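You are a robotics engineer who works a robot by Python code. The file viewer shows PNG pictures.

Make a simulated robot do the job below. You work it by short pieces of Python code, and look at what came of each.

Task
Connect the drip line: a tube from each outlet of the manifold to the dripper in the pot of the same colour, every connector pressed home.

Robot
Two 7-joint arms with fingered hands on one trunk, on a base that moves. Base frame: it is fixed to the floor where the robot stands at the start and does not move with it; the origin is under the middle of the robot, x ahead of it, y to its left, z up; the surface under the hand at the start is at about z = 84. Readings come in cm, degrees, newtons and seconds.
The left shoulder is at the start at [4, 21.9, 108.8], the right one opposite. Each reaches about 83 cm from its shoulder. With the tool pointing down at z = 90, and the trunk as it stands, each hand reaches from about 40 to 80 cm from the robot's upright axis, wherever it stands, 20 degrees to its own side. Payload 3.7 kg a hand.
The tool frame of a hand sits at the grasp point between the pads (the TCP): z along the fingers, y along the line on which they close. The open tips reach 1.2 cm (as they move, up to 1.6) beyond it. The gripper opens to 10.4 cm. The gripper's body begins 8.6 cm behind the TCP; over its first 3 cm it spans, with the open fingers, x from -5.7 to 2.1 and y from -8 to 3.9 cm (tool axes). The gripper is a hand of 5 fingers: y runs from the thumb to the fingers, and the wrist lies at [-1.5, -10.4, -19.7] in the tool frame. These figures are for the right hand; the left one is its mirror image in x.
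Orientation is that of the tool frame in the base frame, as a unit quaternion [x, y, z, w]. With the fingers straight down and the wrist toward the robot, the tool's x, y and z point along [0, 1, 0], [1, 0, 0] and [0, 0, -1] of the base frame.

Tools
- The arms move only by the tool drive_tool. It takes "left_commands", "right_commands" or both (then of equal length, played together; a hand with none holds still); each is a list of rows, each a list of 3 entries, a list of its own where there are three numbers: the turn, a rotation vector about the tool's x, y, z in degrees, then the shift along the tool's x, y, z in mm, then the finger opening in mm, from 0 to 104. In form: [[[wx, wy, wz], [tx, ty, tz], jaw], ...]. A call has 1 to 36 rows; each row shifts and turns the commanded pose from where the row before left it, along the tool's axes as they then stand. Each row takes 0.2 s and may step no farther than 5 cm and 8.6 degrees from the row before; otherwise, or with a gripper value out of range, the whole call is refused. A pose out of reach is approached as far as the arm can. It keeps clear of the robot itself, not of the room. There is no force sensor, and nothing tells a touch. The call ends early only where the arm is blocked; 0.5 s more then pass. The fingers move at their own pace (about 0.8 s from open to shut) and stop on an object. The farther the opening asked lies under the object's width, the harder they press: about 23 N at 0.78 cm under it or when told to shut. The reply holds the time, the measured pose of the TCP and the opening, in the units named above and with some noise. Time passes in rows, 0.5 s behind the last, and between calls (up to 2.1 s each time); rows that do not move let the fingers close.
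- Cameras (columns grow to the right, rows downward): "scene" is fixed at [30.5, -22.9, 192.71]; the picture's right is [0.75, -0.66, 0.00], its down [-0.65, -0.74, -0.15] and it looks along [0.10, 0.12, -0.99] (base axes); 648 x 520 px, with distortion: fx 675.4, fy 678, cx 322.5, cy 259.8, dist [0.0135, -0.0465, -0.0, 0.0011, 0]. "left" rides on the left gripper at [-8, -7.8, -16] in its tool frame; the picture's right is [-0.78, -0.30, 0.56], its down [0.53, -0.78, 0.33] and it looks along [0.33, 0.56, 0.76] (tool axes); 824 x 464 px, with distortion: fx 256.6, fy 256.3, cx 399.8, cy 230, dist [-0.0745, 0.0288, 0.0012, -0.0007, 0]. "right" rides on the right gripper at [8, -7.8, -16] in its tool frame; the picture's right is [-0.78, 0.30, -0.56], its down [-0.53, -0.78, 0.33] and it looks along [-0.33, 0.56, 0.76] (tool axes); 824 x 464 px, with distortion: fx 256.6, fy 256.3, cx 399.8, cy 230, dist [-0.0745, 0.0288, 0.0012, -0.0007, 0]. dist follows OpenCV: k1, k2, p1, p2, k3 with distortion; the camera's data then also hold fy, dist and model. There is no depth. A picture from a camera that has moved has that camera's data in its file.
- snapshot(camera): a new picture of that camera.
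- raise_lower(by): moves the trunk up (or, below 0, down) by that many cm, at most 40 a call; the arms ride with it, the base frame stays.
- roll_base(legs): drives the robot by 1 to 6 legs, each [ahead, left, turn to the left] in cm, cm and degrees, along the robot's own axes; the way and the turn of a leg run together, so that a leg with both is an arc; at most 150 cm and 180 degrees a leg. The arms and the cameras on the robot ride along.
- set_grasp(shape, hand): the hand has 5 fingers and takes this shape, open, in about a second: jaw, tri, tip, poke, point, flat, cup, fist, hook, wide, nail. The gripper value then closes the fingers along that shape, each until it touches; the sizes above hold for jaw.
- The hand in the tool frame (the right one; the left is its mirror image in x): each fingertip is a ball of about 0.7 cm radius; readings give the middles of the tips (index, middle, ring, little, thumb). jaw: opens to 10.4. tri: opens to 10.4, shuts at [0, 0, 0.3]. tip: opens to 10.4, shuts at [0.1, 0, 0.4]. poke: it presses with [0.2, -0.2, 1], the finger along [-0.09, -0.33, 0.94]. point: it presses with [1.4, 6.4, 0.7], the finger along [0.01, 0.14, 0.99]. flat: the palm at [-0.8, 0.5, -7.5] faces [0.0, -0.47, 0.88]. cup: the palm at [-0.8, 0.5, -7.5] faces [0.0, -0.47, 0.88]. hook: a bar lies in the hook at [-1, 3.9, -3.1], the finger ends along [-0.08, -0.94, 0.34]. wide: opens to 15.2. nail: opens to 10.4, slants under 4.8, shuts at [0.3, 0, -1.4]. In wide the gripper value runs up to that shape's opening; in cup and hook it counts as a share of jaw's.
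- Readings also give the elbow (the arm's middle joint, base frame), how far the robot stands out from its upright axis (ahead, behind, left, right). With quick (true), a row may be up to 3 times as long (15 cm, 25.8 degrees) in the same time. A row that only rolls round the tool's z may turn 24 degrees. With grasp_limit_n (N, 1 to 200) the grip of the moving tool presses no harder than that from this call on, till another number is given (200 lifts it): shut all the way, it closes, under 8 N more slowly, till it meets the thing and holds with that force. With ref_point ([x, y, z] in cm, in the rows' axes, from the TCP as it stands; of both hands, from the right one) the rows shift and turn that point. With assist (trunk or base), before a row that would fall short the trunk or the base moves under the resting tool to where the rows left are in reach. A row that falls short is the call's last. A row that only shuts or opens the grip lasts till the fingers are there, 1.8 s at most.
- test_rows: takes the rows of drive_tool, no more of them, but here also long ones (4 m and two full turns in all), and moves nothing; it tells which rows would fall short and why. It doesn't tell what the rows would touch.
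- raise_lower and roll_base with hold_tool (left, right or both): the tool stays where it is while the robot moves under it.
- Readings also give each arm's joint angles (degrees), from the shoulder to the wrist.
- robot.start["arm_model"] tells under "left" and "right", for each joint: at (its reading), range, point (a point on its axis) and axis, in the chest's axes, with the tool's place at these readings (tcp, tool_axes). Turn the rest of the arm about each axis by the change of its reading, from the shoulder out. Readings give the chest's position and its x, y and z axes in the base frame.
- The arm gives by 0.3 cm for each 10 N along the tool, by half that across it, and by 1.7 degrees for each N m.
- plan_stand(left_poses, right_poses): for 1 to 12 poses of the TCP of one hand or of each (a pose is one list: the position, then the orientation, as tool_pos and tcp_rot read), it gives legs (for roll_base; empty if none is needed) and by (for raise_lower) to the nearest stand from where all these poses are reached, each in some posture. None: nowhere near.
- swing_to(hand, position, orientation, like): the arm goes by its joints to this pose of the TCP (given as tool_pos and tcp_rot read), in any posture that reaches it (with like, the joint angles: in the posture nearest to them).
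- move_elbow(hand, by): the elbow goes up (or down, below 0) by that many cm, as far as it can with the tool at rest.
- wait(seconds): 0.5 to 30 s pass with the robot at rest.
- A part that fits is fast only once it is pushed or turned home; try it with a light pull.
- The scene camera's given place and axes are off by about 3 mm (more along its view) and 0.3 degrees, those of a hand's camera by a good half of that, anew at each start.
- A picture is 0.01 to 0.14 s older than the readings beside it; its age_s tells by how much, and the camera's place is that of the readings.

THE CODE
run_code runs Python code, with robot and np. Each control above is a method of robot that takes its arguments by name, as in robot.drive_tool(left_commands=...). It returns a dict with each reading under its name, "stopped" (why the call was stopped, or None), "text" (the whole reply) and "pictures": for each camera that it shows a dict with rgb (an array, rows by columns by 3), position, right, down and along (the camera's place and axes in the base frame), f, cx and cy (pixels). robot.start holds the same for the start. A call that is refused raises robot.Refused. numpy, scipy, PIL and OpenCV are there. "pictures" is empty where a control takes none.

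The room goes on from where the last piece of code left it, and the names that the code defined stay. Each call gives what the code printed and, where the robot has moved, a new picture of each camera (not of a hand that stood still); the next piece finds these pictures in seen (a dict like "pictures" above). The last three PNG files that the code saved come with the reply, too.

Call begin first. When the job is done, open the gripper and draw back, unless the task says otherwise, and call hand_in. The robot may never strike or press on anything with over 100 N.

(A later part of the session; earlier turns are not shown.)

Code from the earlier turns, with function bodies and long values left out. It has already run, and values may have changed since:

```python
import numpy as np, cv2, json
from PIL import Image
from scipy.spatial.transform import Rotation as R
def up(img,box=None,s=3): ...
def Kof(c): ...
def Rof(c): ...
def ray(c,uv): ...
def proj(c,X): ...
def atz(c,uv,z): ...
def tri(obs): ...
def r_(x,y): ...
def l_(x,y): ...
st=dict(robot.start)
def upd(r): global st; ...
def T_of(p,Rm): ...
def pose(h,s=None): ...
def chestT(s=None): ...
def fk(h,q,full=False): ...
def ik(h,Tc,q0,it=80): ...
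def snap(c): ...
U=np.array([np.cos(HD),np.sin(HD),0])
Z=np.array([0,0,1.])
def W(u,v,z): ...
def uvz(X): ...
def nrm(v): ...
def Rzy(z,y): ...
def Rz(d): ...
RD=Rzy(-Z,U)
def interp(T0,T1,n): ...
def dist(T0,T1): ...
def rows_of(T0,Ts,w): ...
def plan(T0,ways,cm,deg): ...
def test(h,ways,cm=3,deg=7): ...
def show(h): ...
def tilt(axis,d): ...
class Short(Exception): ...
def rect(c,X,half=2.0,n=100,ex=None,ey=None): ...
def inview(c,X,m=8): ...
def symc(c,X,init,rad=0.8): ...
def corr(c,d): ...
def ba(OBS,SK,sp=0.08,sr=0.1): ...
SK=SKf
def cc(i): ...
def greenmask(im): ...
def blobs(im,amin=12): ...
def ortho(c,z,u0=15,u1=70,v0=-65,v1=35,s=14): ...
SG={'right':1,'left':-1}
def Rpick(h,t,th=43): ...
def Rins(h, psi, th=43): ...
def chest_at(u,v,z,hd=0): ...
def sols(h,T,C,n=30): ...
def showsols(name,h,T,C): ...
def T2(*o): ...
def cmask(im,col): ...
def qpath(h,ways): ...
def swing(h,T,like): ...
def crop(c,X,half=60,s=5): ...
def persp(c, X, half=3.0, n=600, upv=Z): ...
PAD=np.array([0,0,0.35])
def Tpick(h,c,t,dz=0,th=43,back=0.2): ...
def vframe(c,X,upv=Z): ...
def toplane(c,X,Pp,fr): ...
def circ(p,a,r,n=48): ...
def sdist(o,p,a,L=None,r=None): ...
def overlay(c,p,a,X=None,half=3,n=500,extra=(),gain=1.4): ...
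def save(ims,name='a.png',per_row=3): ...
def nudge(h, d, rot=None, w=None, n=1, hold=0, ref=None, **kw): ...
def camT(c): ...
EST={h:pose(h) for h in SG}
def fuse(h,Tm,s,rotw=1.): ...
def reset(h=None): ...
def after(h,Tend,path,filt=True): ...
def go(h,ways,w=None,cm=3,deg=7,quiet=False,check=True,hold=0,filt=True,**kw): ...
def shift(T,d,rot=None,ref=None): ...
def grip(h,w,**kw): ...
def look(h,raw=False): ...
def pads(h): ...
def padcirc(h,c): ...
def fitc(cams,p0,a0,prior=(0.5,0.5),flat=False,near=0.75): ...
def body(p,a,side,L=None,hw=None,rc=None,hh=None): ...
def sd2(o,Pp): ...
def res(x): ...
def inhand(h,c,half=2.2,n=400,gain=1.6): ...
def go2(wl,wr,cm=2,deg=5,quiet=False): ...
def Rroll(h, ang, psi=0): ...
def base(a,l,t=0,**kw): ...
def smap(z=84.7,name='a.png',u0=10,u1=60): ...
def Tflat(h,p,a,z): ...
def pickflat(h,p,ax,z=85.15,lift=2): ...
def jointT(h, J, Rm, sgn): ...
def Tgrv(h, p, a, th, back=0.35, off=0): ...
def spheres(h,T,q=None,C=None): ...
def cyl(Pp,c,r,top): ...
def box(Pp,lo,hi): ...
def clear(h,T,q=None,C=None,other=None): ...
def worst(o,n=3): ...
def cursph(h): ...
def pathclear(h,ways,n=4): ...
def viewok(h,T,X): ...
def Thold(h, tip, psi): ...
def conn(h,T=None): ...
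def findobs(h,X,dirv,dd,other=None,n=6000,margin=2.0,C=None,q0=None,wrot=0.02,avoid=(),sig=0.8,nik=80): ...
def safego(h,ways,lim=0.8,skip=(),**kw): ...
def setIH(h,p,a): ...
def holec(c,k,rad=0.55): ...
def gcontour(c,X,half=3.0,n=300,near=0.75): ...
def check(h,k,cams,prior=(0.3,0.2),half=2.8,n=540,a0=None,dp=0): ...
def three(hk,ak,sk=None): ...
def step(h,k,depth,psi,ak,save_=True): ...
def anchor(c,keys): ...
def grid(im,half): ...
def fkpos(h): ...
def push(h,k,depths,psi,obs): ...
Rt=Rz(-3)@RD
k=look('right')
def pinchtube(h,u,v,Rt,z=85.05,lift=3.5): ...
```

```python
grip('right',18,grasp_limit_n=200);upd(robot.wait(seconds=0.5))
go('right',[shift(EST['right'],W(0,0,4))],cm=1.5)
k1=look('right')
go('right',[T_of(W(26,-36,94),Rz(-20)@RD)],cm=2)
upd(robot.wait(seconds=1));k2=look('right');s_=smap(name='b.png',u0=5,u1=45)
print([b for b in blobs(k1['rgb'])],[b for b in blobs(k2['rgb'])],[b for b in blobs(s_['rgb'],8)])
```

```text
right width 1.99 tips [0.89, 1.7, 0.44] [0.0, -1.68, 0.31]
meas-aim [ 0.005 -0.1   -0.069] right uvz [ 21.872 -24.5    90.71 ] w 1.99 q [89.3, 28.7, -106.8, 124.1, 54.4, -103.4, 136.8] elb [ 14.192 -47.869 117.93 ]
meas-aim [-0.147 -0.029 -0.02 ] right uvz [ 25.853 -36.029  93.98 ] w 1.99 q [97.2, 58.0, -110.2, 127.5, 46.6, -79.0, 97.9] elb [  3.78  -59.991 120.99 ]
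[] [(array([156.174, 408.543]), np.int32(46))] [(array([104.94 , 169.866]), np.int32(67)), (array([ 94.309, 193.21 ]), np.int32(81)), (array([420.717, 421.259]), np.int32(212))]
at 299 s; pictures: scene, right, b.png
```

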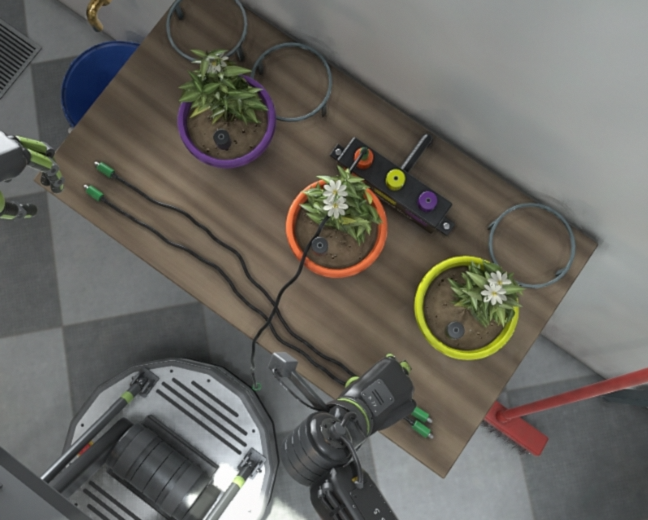

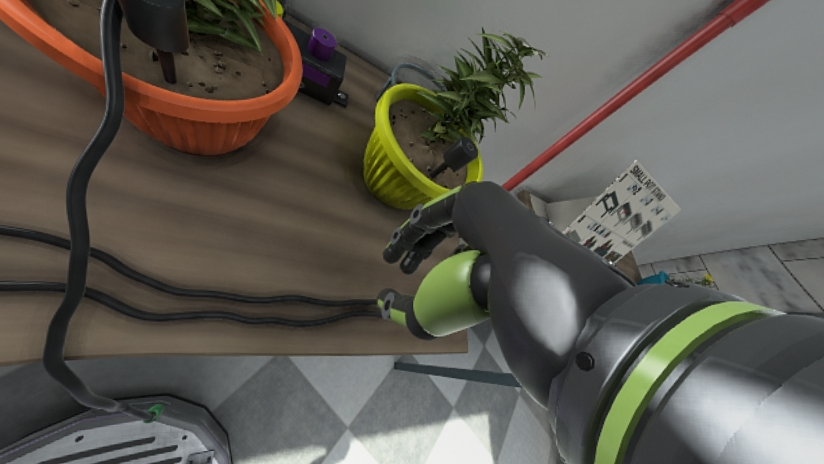

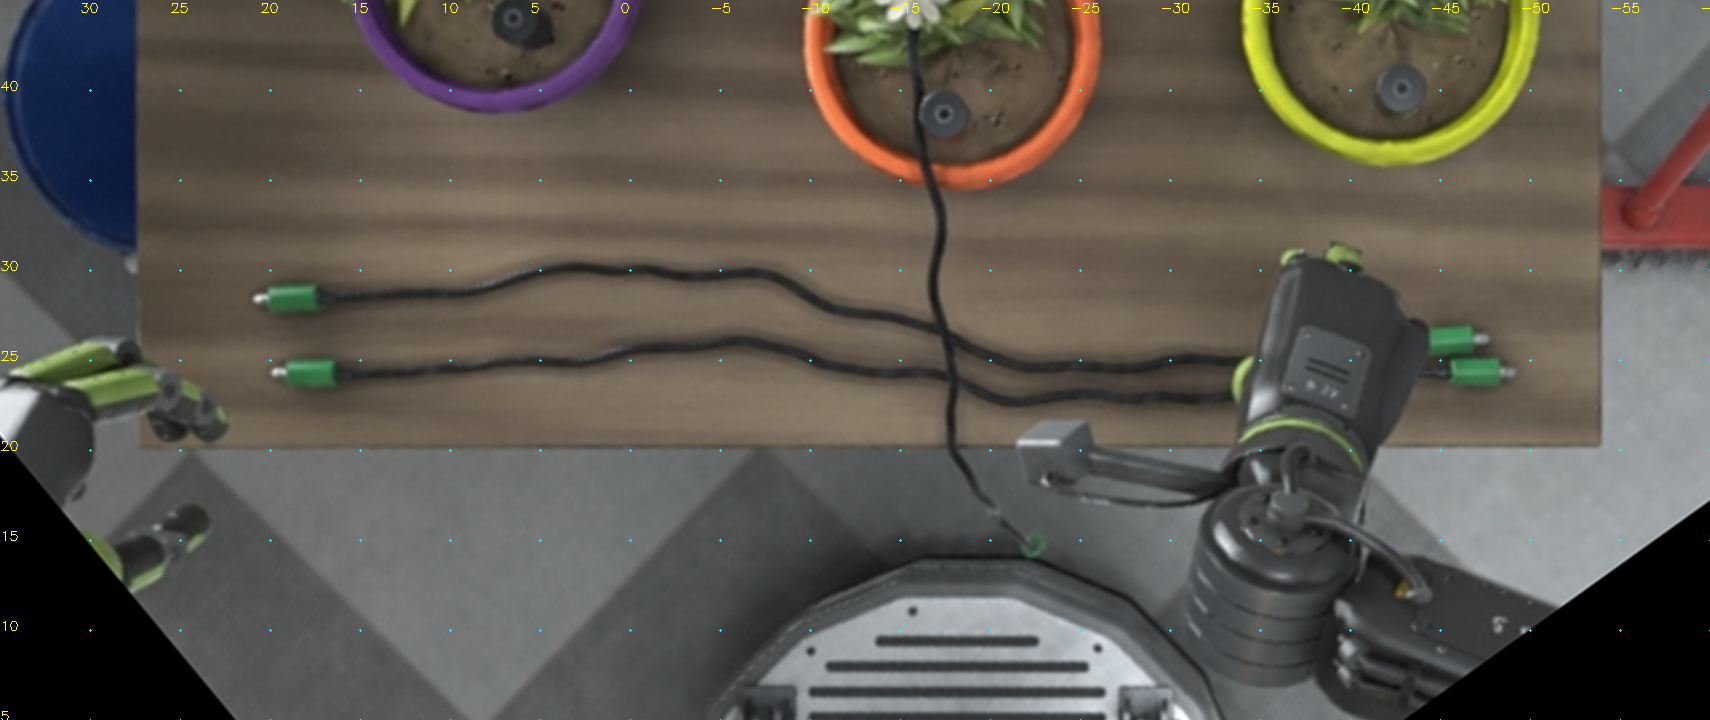

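```python
ps=proj(s_,W(14.7,-22.5,84.7));print(ps)
X,e=tri([(s_,ps),(k2,(156.2,409))]);print(uvz(X),e)
save([persp(k2,X,10,600,U),persp(s_,X,10,600,U)])
kL=look('left');print(proj(kL,X))
save([kL['rgb']],'b.png')
```

```text
[256.844 386.743]
[ 12.454 -20.812  58.617] [0.03291507566651464, 0.03291507566651191]
[636.427 313.971]
at 299 s; pictures: a.png, b.png
```

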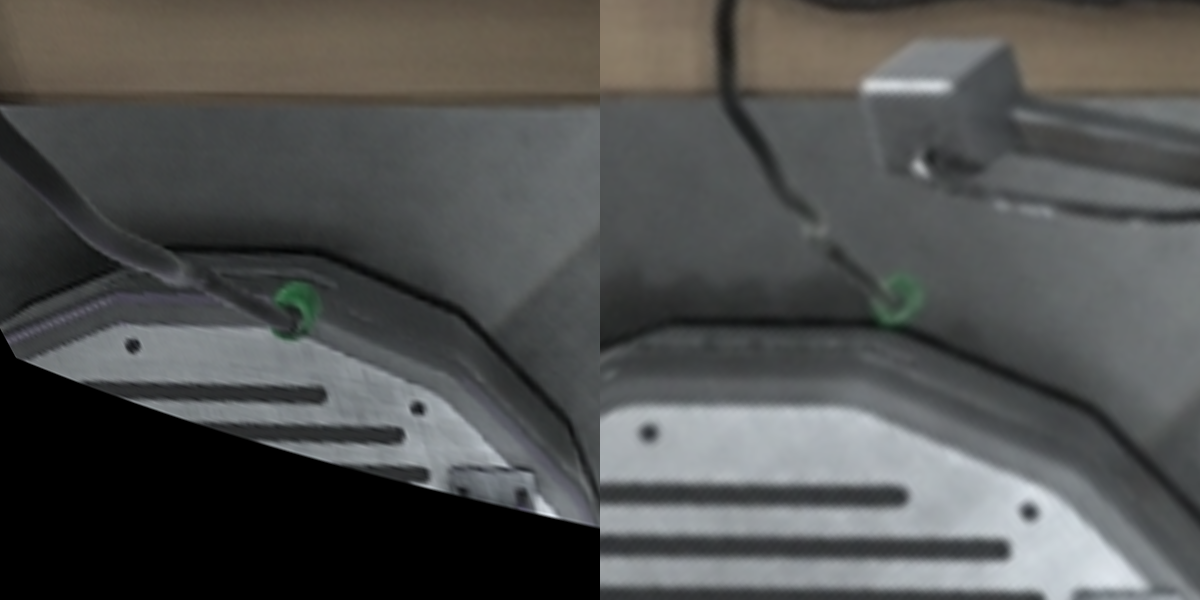

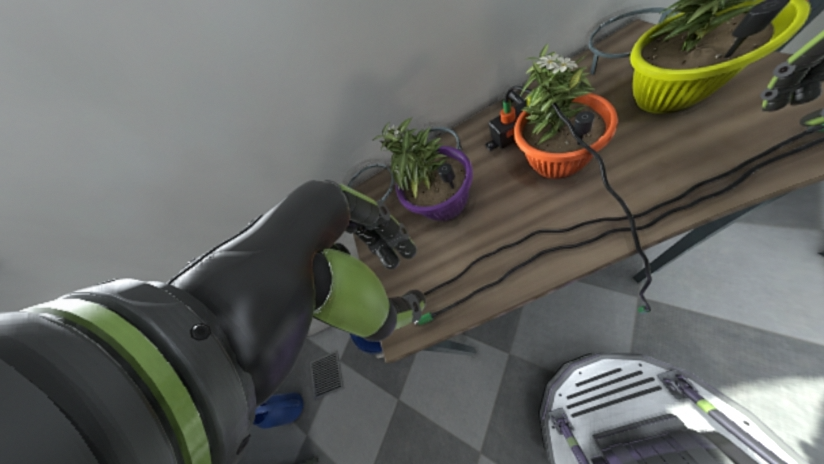

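```python
go('right',T_of(W(28,-40,100),RD),w=34)
base(-12,2)
def Tdang(h,p,a,th,psi,back=0.35,off=0):
    R0=Rins(h,psi,th);ax_=np.cross(-Z,a);Rm=R.from_rotvec(ax_/max(np.linalg.norm(ax_),1e-9)*np.arccos(np.clip(-Z@a,-1,1))).as_matrix()@R0
    side=nrm(Rm[:,0]*SG[h]-a*(Rm[:,0]*SG[h]@a))
    return T_of(p-back*a-Rm@(PAD+[0,0.1,0])-off*side,Rm)
Xd=X.copy()
ways=[T_of(W(12,-34,85),Rins('right',-25,15)),Tdang('right',Xd+3*Z,-Z,18,-25,off=6)]
print(pathclear('right',ways+[Tdang('right',Xd,-Z,18,-25)]))
safego('right',ways)
k1=look('right');kL=look('left');s_=look('scene')
p,ax,q=fitc([k1,kL,s_],Xd,-Z,prior=(0.6,0.2));print(uvz(p),uvz(ax),q)
save([overlay(k,p,ax,half=4) for k in (k1,kL,s_)])
```

```text
meas-aim [ 0.206 -0.21   0.04 ] right uvz [ 28.206 -40.21  100.04 ] w 3.53 q [105.3, 70.0, -106.4, 122.1, 61.7, -64.0, 59.7] elb [ -2.647 -62.994 122.03 ]
STOPPED: stopped in leg 1: the robot was blocked (the scanner: something stands in the base's way); the commanded pose is now the measured one
chest [-28.905 -10.395 119.19 ] [-25.84, -17.12, 13.6]
(True, [('table', 4.5), ('potY', 14.5), ('dY', 15.9), ('plY', 17.6)], array([  45.,   25., -114.,   80.,   -6.,  -57.,  145.]))
True [('table', 4.5), ('potY', 14.5), ('dY', 15.9), ('plY', 17.6)] [  48.   37. -116.   94.   -9.  -59.  146.]
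meas-aim [-0.037 -0.096 -0.149] right uvz [  9.745 -26.402  62.15 ] w 3.53 q [47.2, 37.3, -115.0, 93.8, -9.2, -58.7, 145.0] elb [ -6.203 -50.137 100.64 ]
[ 13.863 -21.133  60.203] [ 0.095 -0.014 -0.995] [0.022, 0.433]
at 309 s; pictures: scene, right, left, a.png
```

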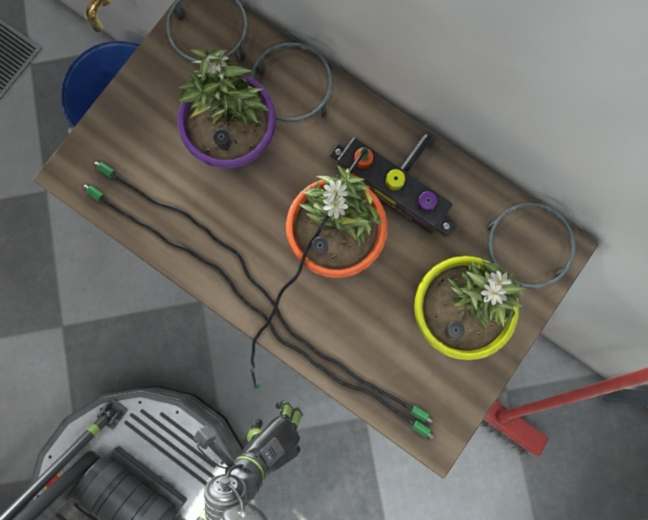

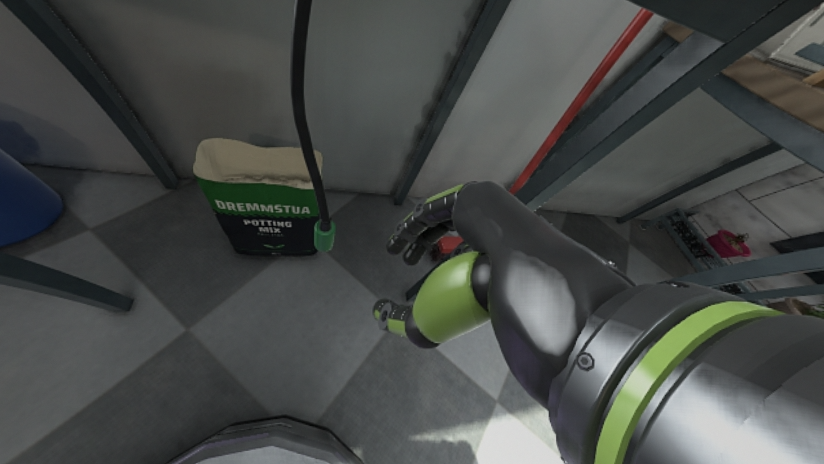

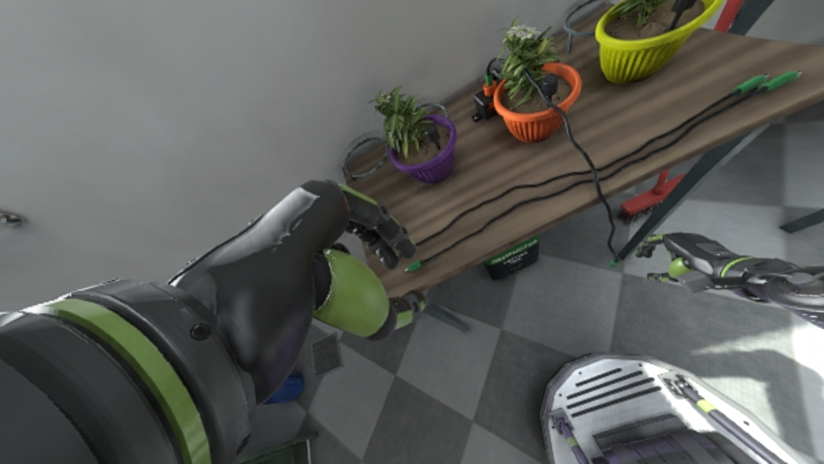

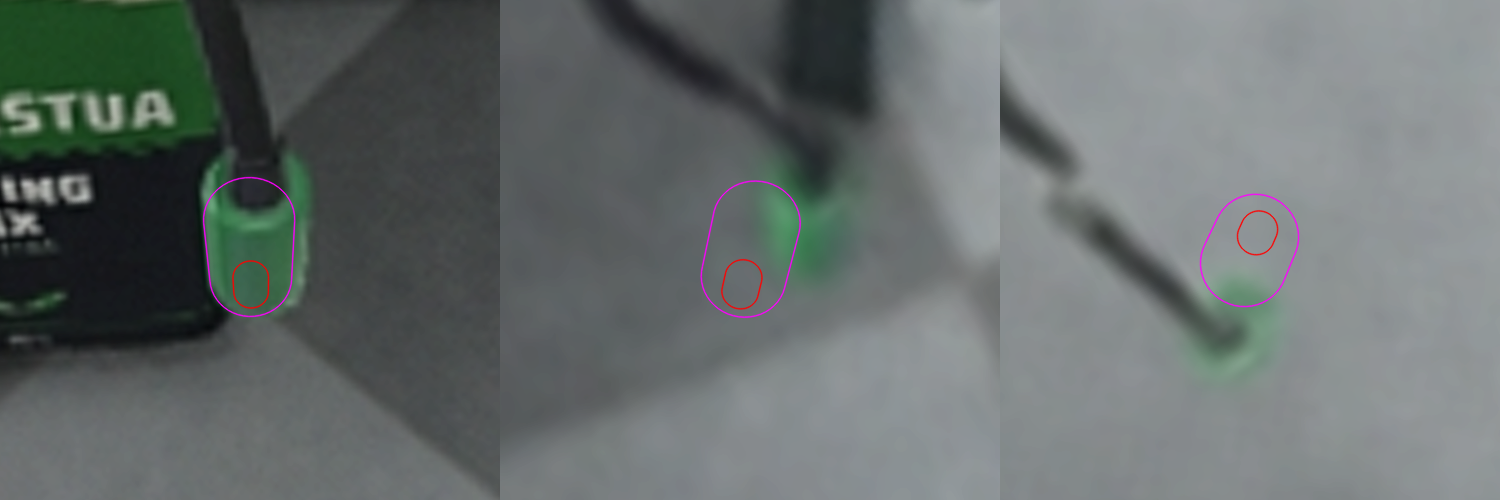

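```python
def unpx(c,X,xy,half,n):
    d,ex,ey=vframe(c,X);g=(np.array(xy)-(n-1)/2)*2*half/n;return proj(c,X+g[0]*ex+g[1]*ey)
Xn,e=tri([(k1,unpx(k1,p,(257,232),4,500)),(kL,unpx(kL,p,(312,222),4,500)),(s_,unpx(s_,p,(235,328),4,500))]);print(uvz(Xn),e)
go('right',Tdang('right',Xn+1.0*Z,-Z,18,-25,off=3.5),cm=1.5);upd(robot.wait(seconds=0.5))
k2=look('right')
p,ax,q=fitc([k1,k2,s_],Xn,-Z,prior=(0.6,0.2));print(uvz(p),uvz(ax),q)
save([overlay(k,p,ax,half=4,n=420) for k in (k1,k2,kL,s_)],per_row=4)
```

```text
[ 12.817 -21.087  62.634] [0.13501368190121796, 0.10905521052860709, 0.032106681130389024]
meas-aim [ 0.144 -0.066  0.063] right uvz [ 11.345 -24.381  64.38 ] w 3.53 q [50.1, 35.6, -114.4, 96.2, -5.4, -61.7, 142.5] elb [ -5.064 -49.466 101.24 ]
[ 12.71  -21.16   62.976] [-0.003 -0.008 -1.   ] [0.013, 0.034]
at 311 s; pictures: scene, right, a.png
```

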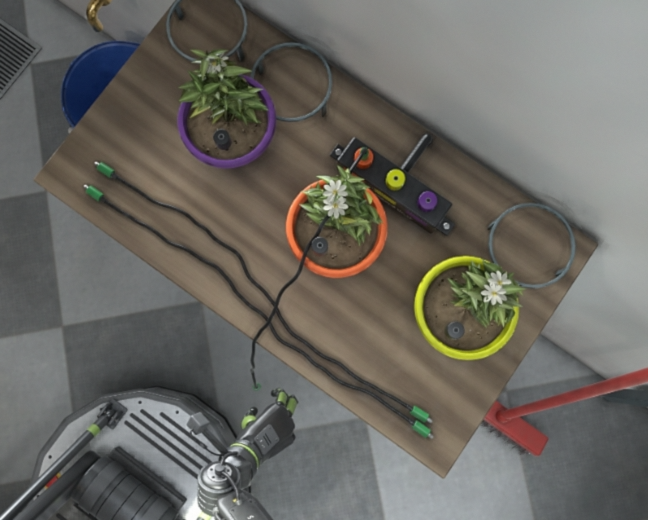

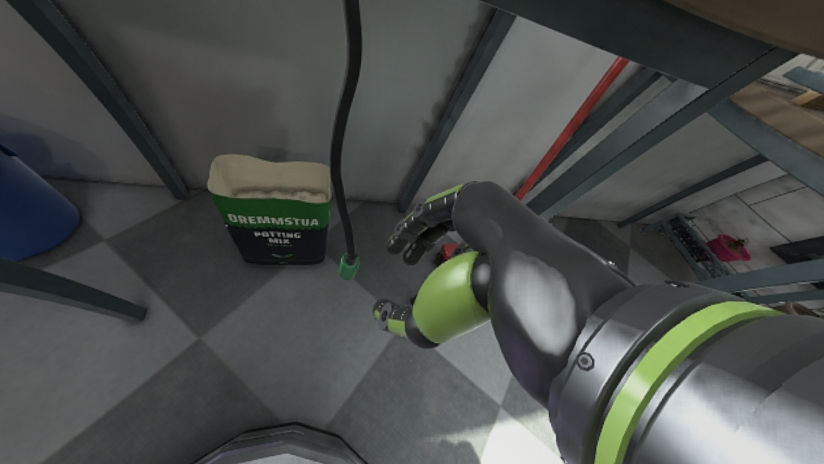

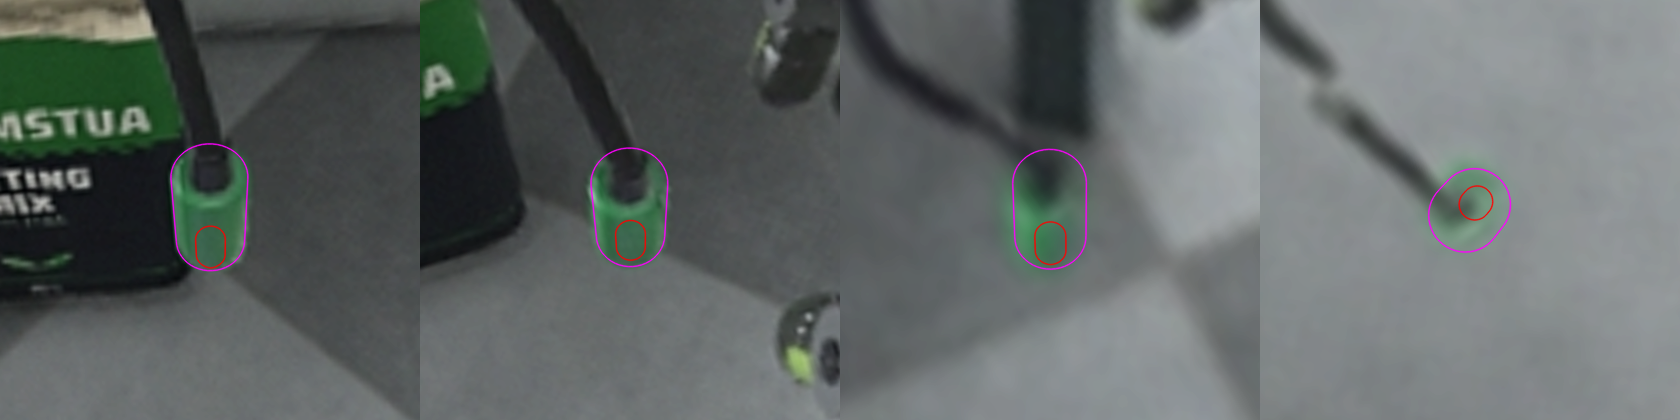

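```python
pd=p-0.1*Z
go('right',[Tdang('right',pd,-Z,15,-25,off=1.5),Tdang('right',pd,-Z,15,-25)],cm=0.7)
upd(robot.wait(seconds=0.5));k3=look('right');ims=[inhand('right',k3)]
p3,ax3,q=fitc([k1,k2,k3],p,ax,prior=(0.3,0.1));print(uvz(p3),uvz(ax3),q,uvz(fitc([k3],p,ax,prior=(0.2,0.05))[0]))
grip('right',18);ims.append(inhand('right',look('right')))
grip('right',0,grasp_limit_n=14);upd(robot.wait(seconds=1.0));ims.append(inhand('right',look('right')));print(st['right_fingertips'])
setIH('right',pd,-Z);save(ims)
```

```text
meas-aim [ 0.004 -0.096 -0.014] right uvz [ 12.585 -21.296  63.55 ] w 3.53 q [49.9, 28.7, -112.4, 90.6, 0.5, -63.9, 138.3] elb [ -3.769 -45.602  99.86 ]
[ 12.768 -21.16   62.815] [ 0.004 -0.004 -1.   ] [0.021, 0.037, 0.022] [ 12.734 -21.123  62.851]
right width 1.76 tips [0.88, 1.61, 0.42] [0.0, -1.61, 0.34]
right width 0.42 tips [0.93, 1.09, 0.34] [0.05, -1.37, 0.33]
[[1.01, 1.11, 0.45], [-0.91, 0.28, 0.22], [-2.54, -0.59, -6.37], [-3.59, -0.66, -6.92], [-0.19, -0.92, 0.32]]
IH (array([-0.088,  0.053,  0.712]), array([-0.26 , -0.001,  0.966])) theta 15.07283550983304
at 317 s; pictures: scene, right, a.png
```

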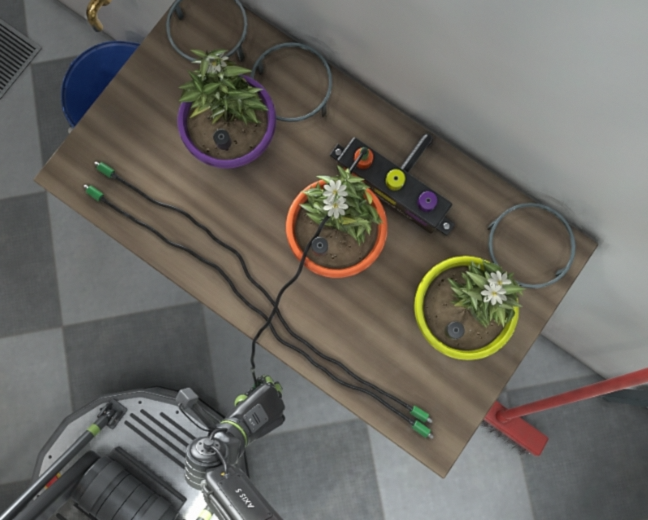

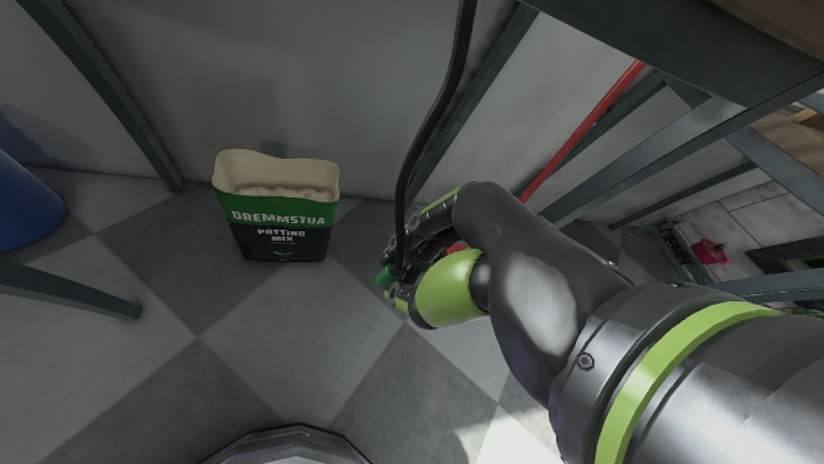

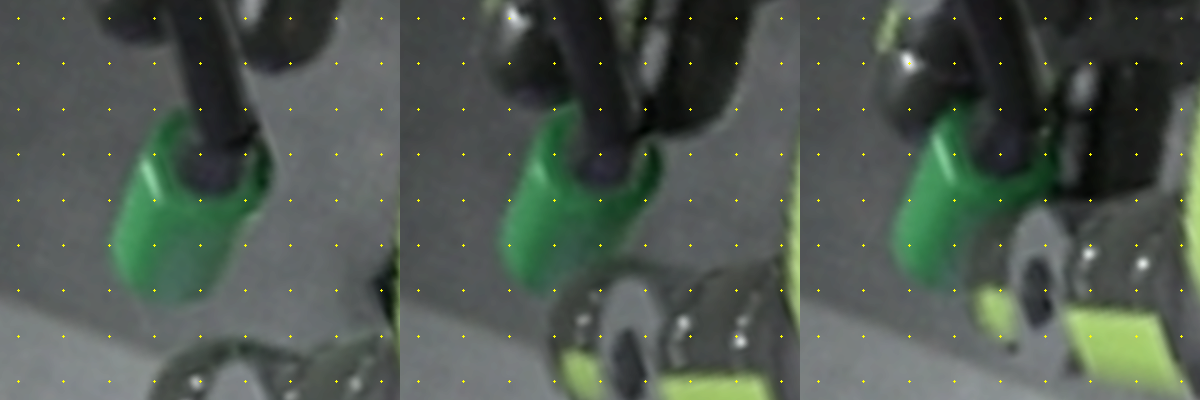

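```python
PADS={'left':np.array([0,0.1,0.35]),'right':np.array([-0.2,0.1,0.27])}
def Tdang(h,p,a,th,psi,back=0.35,off=0):
    R0=Rins(h,psi,th);ax_=np.cross(-Z,a);Rm=R.from_rotvec(ax_/max(np.linalg.norm(ax_),1e-9)*np.arccos(np.clip(-Z@a,-1,1))).as_matrix()@R0
    side=nrm(Rm[:,0]*SG[h]-a*(Rm[:,0]*SG[h]@a))
    return T_of(p-back*a-Rm@PADS[h]-off*side,Rm)
grip('right',26);upd(robot.wait(seconds=2))
k3=look('right');p4,a4,q=fitc([k3],p3,-Z,prior=(0.15,0.05));print(uvz(p4),uvz(a4),q)
go('right',Tdang('right',p4,-Z,15,-25),cm=0.3);upd(robot.wait(seconds=1))
ims=[inhand('right',look('right'))]
grip('right',18);ims.append(inhand('right',look('right')))
grip('right',0,grasp_limit_n=14);upd(robot.wait(seconds=1.0));ims.append(inhand('right',look('right')));print(st['right_fingertips'])
setIH('right',p4,-Z);save(ims)
```

```text
right width 2.5 tips [0.95, 1.99, 0.36] [-0.14, -2.06, 0.3]
[ 12.865 -20.906  62.745] [ 0.021  0.012 -1.   ] [0.012]
meas-aim [ 0.042 -0.099  0.063] right uvz [ 12.868 -20.85   63.47 ] w 2.5 q [50.6, 27.4, -113.5, 89.6, 1.0, -63.8, 139.2] elb [ -3.084 -45.069 100.41 ]
right width 1.94 tips [0.92, 1.46, 0.39] [0.05, -1.4, 0.22]
right width 0.72 tips [0.92, 0.68, 0.34] [0.04, -1.13, 0.32]
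[[0.85, 0.73, 0.41], [-1.02, 1.02, 0.35], [-2.46, -0.56, -6.4], [-3.64, -0.78, -6.99], [0.08, -1.11, 0.28]]
IH (array([-0.273,  0.078,  0.642]), array([-0.26 , -0.001,  0.966])) theta 15.053658526713262
at 325 s; pictures: scene, right, a.png
```

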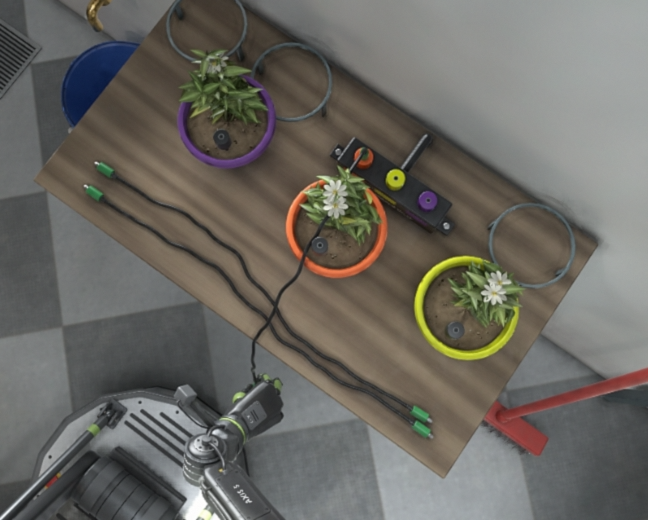

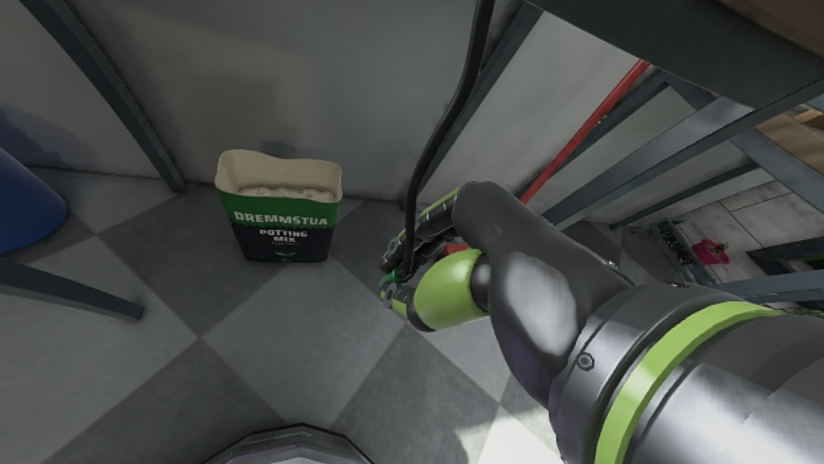

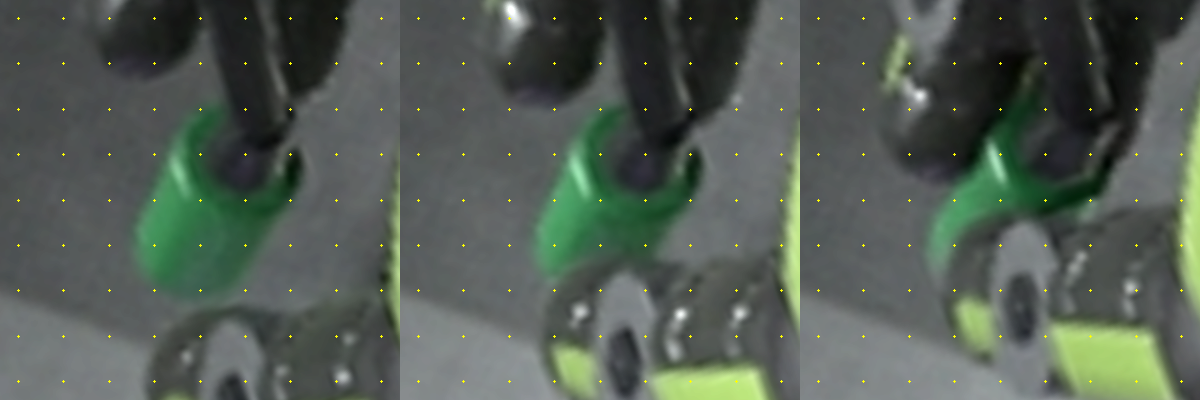

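```python
PADS['right']=np.array([-0.13,0.1,0.27])
go('left',T_of(W(16,20,114),Rroll('left',10)))
ways=[Thold('right',W(11.5,-17,80),-20),Thold('right',W(13,-12,96),-10),Thold('right',W(22,-9,103),0)]
safego('right',ways,cm=1.5,deg=5)
save([inhand('right',look('right'))],'b.png');print(st['right_fingertips']);s_=smap()
```

```text
meas-aim [ 0.056  0.139 -0.07 ] left uvz [ 16.056  20.139 113.93 ] w 2.62 q [95.0, 75.2, -67.4, 115.7, 85.1, -80.1, 44.5] elb [-15.144  41.978 120.79 ]
True [('table', 4.1), ('plO', 13.5), ('dO', 15.3), ('potO', 15.5)] [ 94.  25. -85. 105.  61. -76.  88.]
meas-aim [0.088 0.07  0.03 ] right uvz [ 22.01   -8.833 106.   ] w 0.22 q [92.9, 25.1, -84.2, 105.2, 59.3, -77.2, 87.7] elb [  4.382 -43.809 121.71 ]
[[0.86, 0.16, 0.24], [-0.85, 1.22, 0.56], [-2.49, -0.43, -6.51], [-3.72, -0.5, -7.03], [0.4, -0.77, 0.22]]
at 334 s; pictures: scene, right, left, b.png, a.png
```

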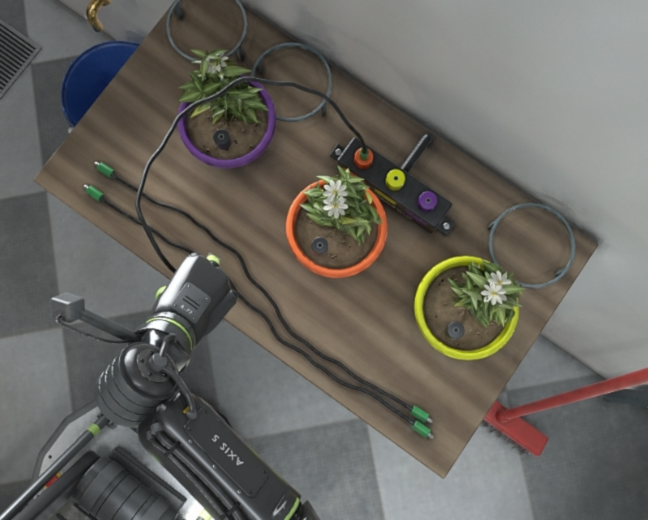

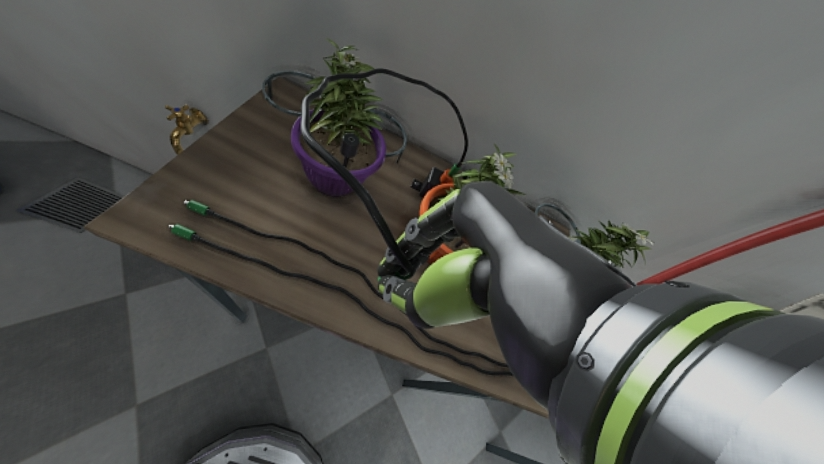

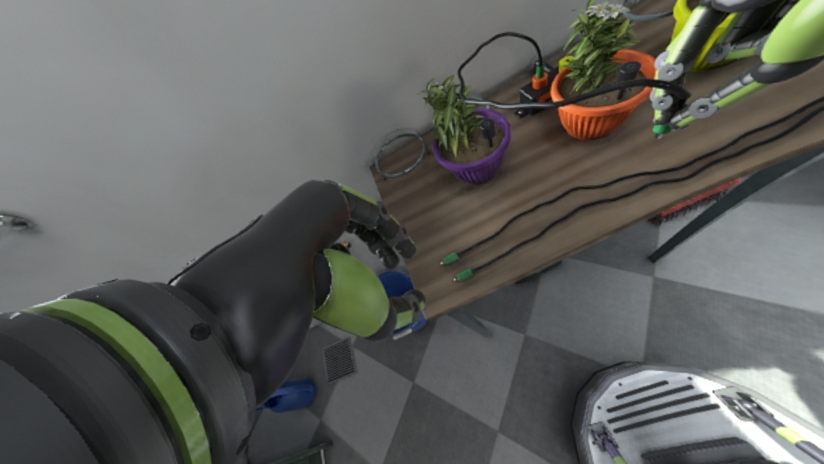

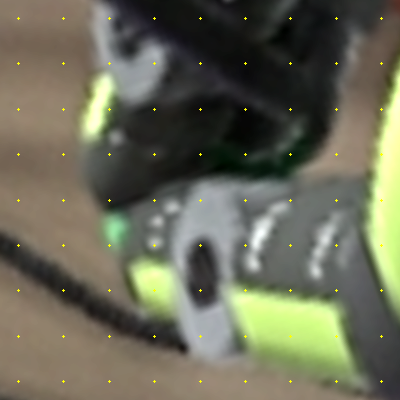

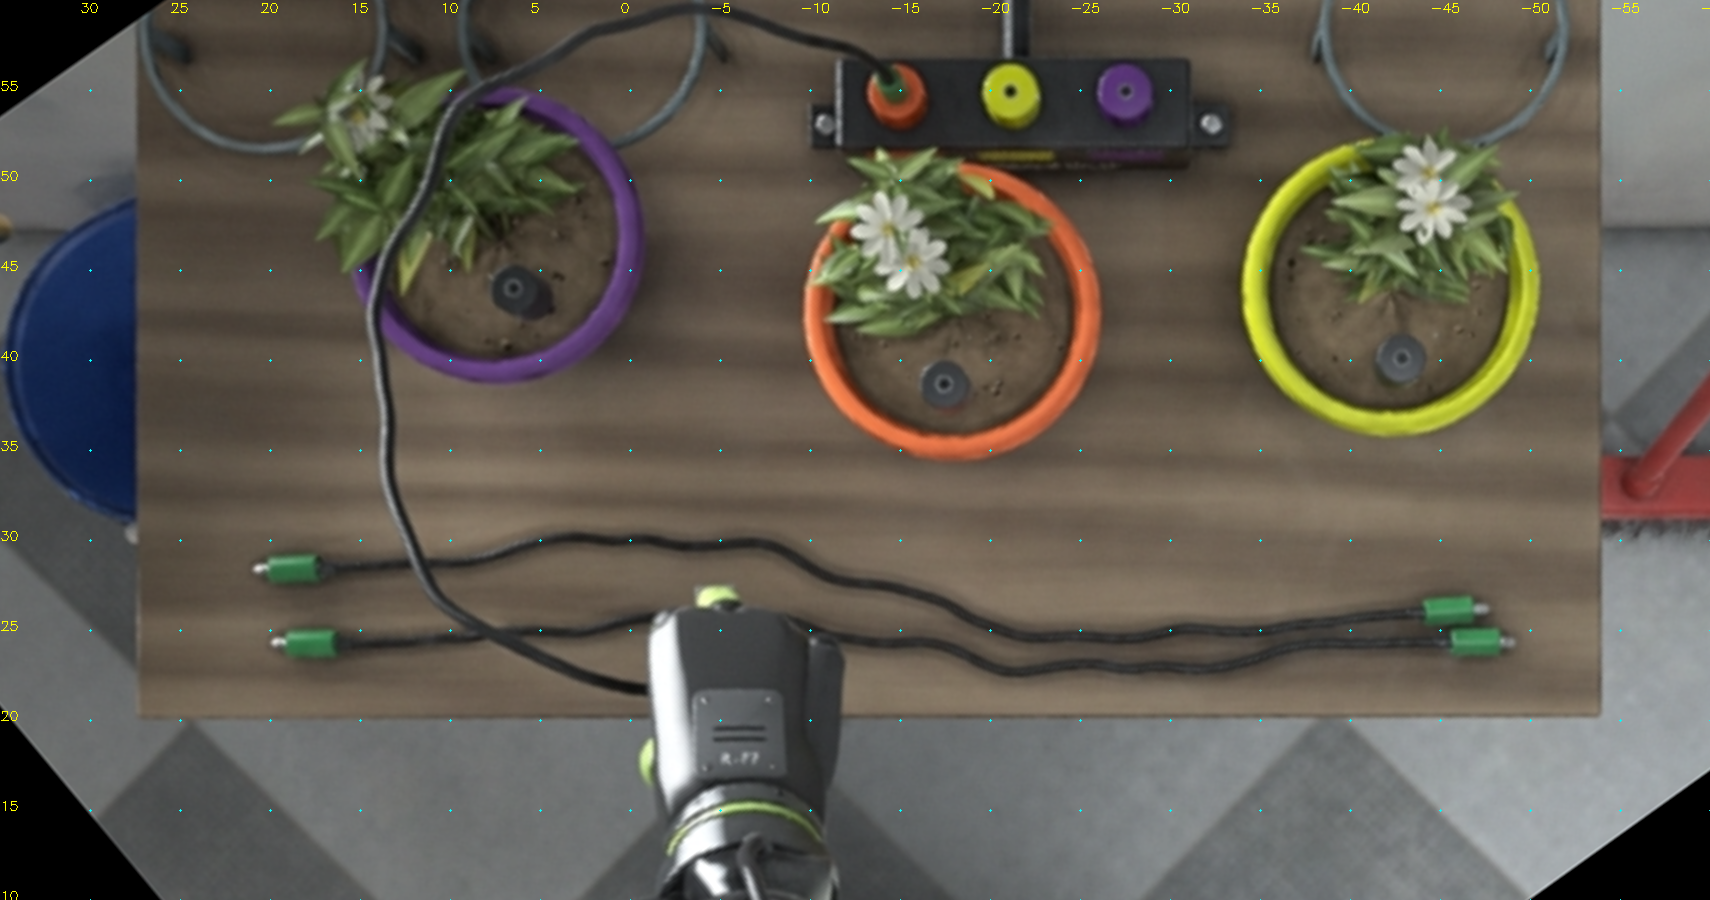

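```python
kL=look('left');kR=look('right')
p,a_=conn('right')
save([overlay(kL,p,a_,half=5,n=800,gain=1.2,extra=[circ(EST['right'][:3,:3]@np.array(st['right_fingertips'][i])+EST['right'][:3,3],nrm(p-kL['position']),0.6) for i in (0,1,4)]),overlay(kR,p,a_,half=5,n=800,gain=1.6)])
```

```text
at 334 s; pictures: a.png
```

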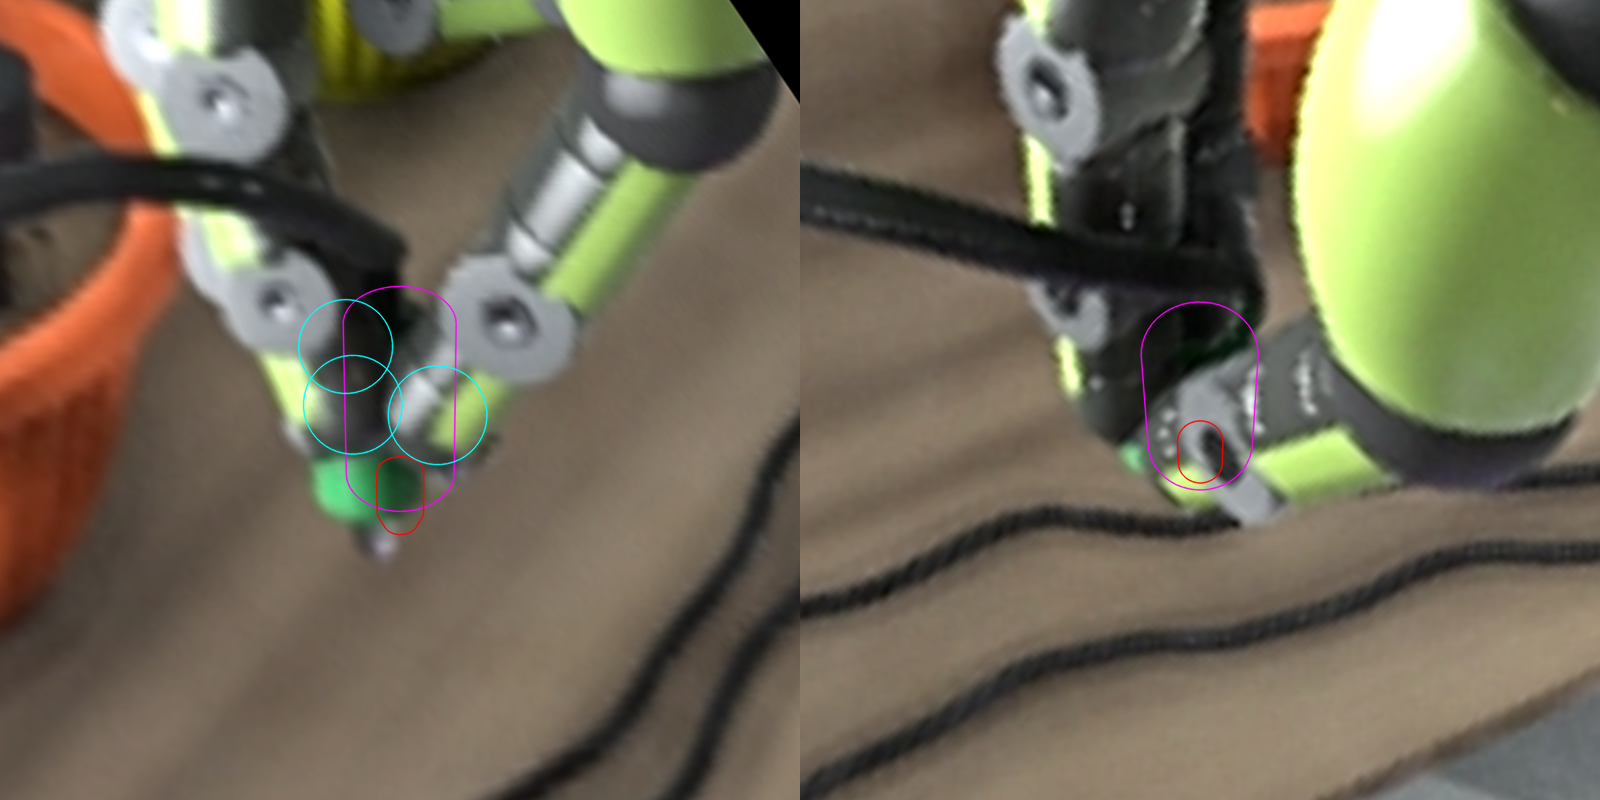

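```python
grip('right',0,grasp_limit_n=10)
go('left',T_of(W(8,20,114),Rroll('left',10)))
base(12,-3)
safego('right',[Thold('right',W(35,-15,103),-5),Thold('right',SK['dO']+3*Z,-10)],cm=1.0,deg=4,lim=0.3)
save([inhand('right',look('right'))],'b.png');print(st['right_fingertips']);s_=smap(z=100)
```

```text
right width 0.17 tips [0.82, 0.21, 0.41] [0.33, -0.99, 0.31]
meas-aim [-0.077 -0.177  0.08 ] left uvz [  7.923  19.823 114.08 ] w 2.62 q [93.3, 86.3, -59.7, 130.2, 91.4, -83.1, 48.9] elb [-21.262  43.057 120.45 ]
chest [-16.653 -13.081 119.07 ] [-13.15, -16.63, 13.4]
True [('plO', -1.5), ('dO', 4.6), ('potO', 8.2), ('plY', 11.5)] [ 92.  33. -85. 106.  57. -78.  90.]
Traceback (most recent call last):
  File "code82", line 5, in <module>
    safego('right',[Thold('right',W(35,-15,103),-5),Thold('right',SK['dO']+3*Z,-10)],cm=1.0,deg=4,lim=0.3)
    ~~~~~~^^^^^^^^^^^^^^^^^^^^^^^^^^^^^^^^^^^^^^^^^^^^^^^^^^^^^^^^^^^^^^^^^^^^^^^^^^^^^^^^^^^^^^^^^^^^^^^^
  File "code56", line 4, in safego
    if not ok or w_[0][1]<lim: raise Short('model says no')
                               ^^^^^^^^^^^^^^^^^^^^^^^^^^^^
Short: model says no
at 339 s; pictures: scene, right, left
```

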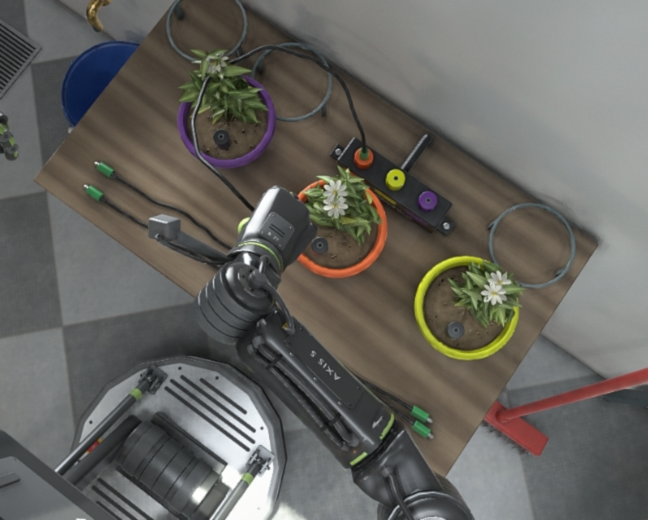

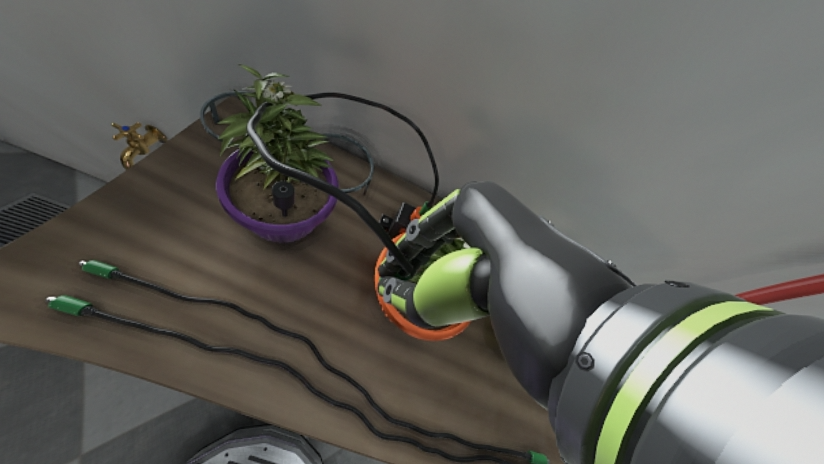

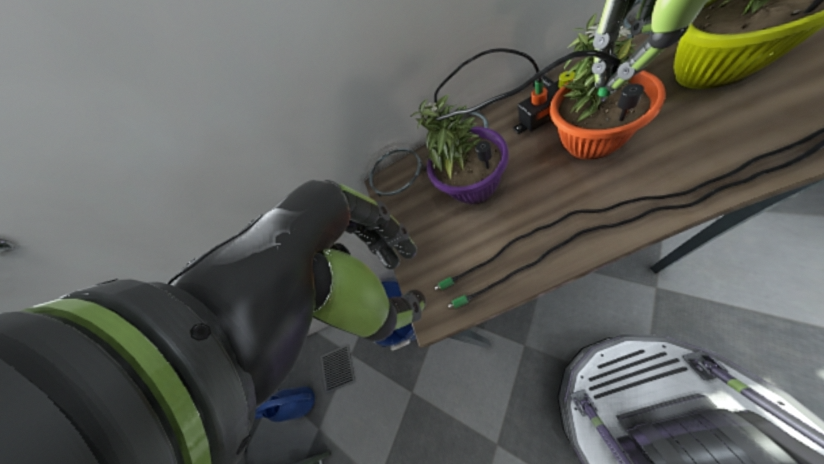

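```python
safego('right',[Thold('right',W(34.5,-16,103),-15),Thold('right',SK['dO']+3*Z,-25)],cm=1.0,deg=4,lim=0.3,skip=('plO',))
save([inhand('right',look('right'))],'b.png');print(st['right_fingertips'])
X=SK['dO']+2.5*Z
av=[(u,v,z,2.5) for u,v,z in [(35,-14,108),(34,-9,108),(35,-4,107),(38,1,106),(43,3,105)]]
To1=findobs('left',X,W(-0.9,0.45,0.25),15,n=12000,margin=2.0,sig=0.7,avoid=av)
To2=findobs('left',X,W(-0.3,1,0.25),15,n=12000,margin=2.0,sig=0.7,avoid=av)
To3=findobs('left',X,W(-1,-0.3,0.1),15,n=12000,margin=2.0,sig=0.8,avoid=av)
```

```text
True [('dO', 4.6), ('potO', 8.2), ('plY', 12.1), ('plP', 13.4)] [ 93.  28. -86. 105.  55. -89. 106.]
meas-aim [-0.188  0.01  -0.079] right uvz [ 36.602 -18.814 104.3  ] w 0.15 q [92.1, 28.4, -85.3, 105.8, 53.8, -89.5, 106.1] elb [ 15.906 -48.695 120.2  ]
[[0.82, 0.21, 0.41], [-0.98, 1.11, 0.52], [-2.49, -0.43, -6.51], [-3.72, -0.5, -7.03], [0.29, -0.75, 0.24]]
obs tcp [35.6 -8.7 89.4] cam [ 24.  -12.  104.8] z [ 0.4  -0.4  -0.82] y [0.89 0.39 0.25] px [188.  94.] [('potO', 3.0), ('potP', 3.1), ('table', 3.7)] [ 57.  33. -85. 112.   1. -75. 119.]
obs tcp [ 22.4 -20.2  91.6] cam [ 29.4  -7.4 104.6] z [-0.26 -0.95 -0.16] y [ 0.48  0.02 -0.88] px [117.  48.] [('table', 3.1), ('potO', 6.9), ('arm', 8.2)] [ 57.  36. -80. 109.  76. -42. 123.]
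obs tcp [ 26.8 -14.1  88.8] cam [ 19.6 -25.6 102.8] z [-0.04  0.24 -0.97] y [ 1.   -0.   -0.04] px [550.  66.] [('potO', 2.1), ('table', 3.0), ('dO', 4.4)] [  75.    9.  -94.  103.   40. -101.   87.]
at 341 s; pictures: scene, right, b.png
```

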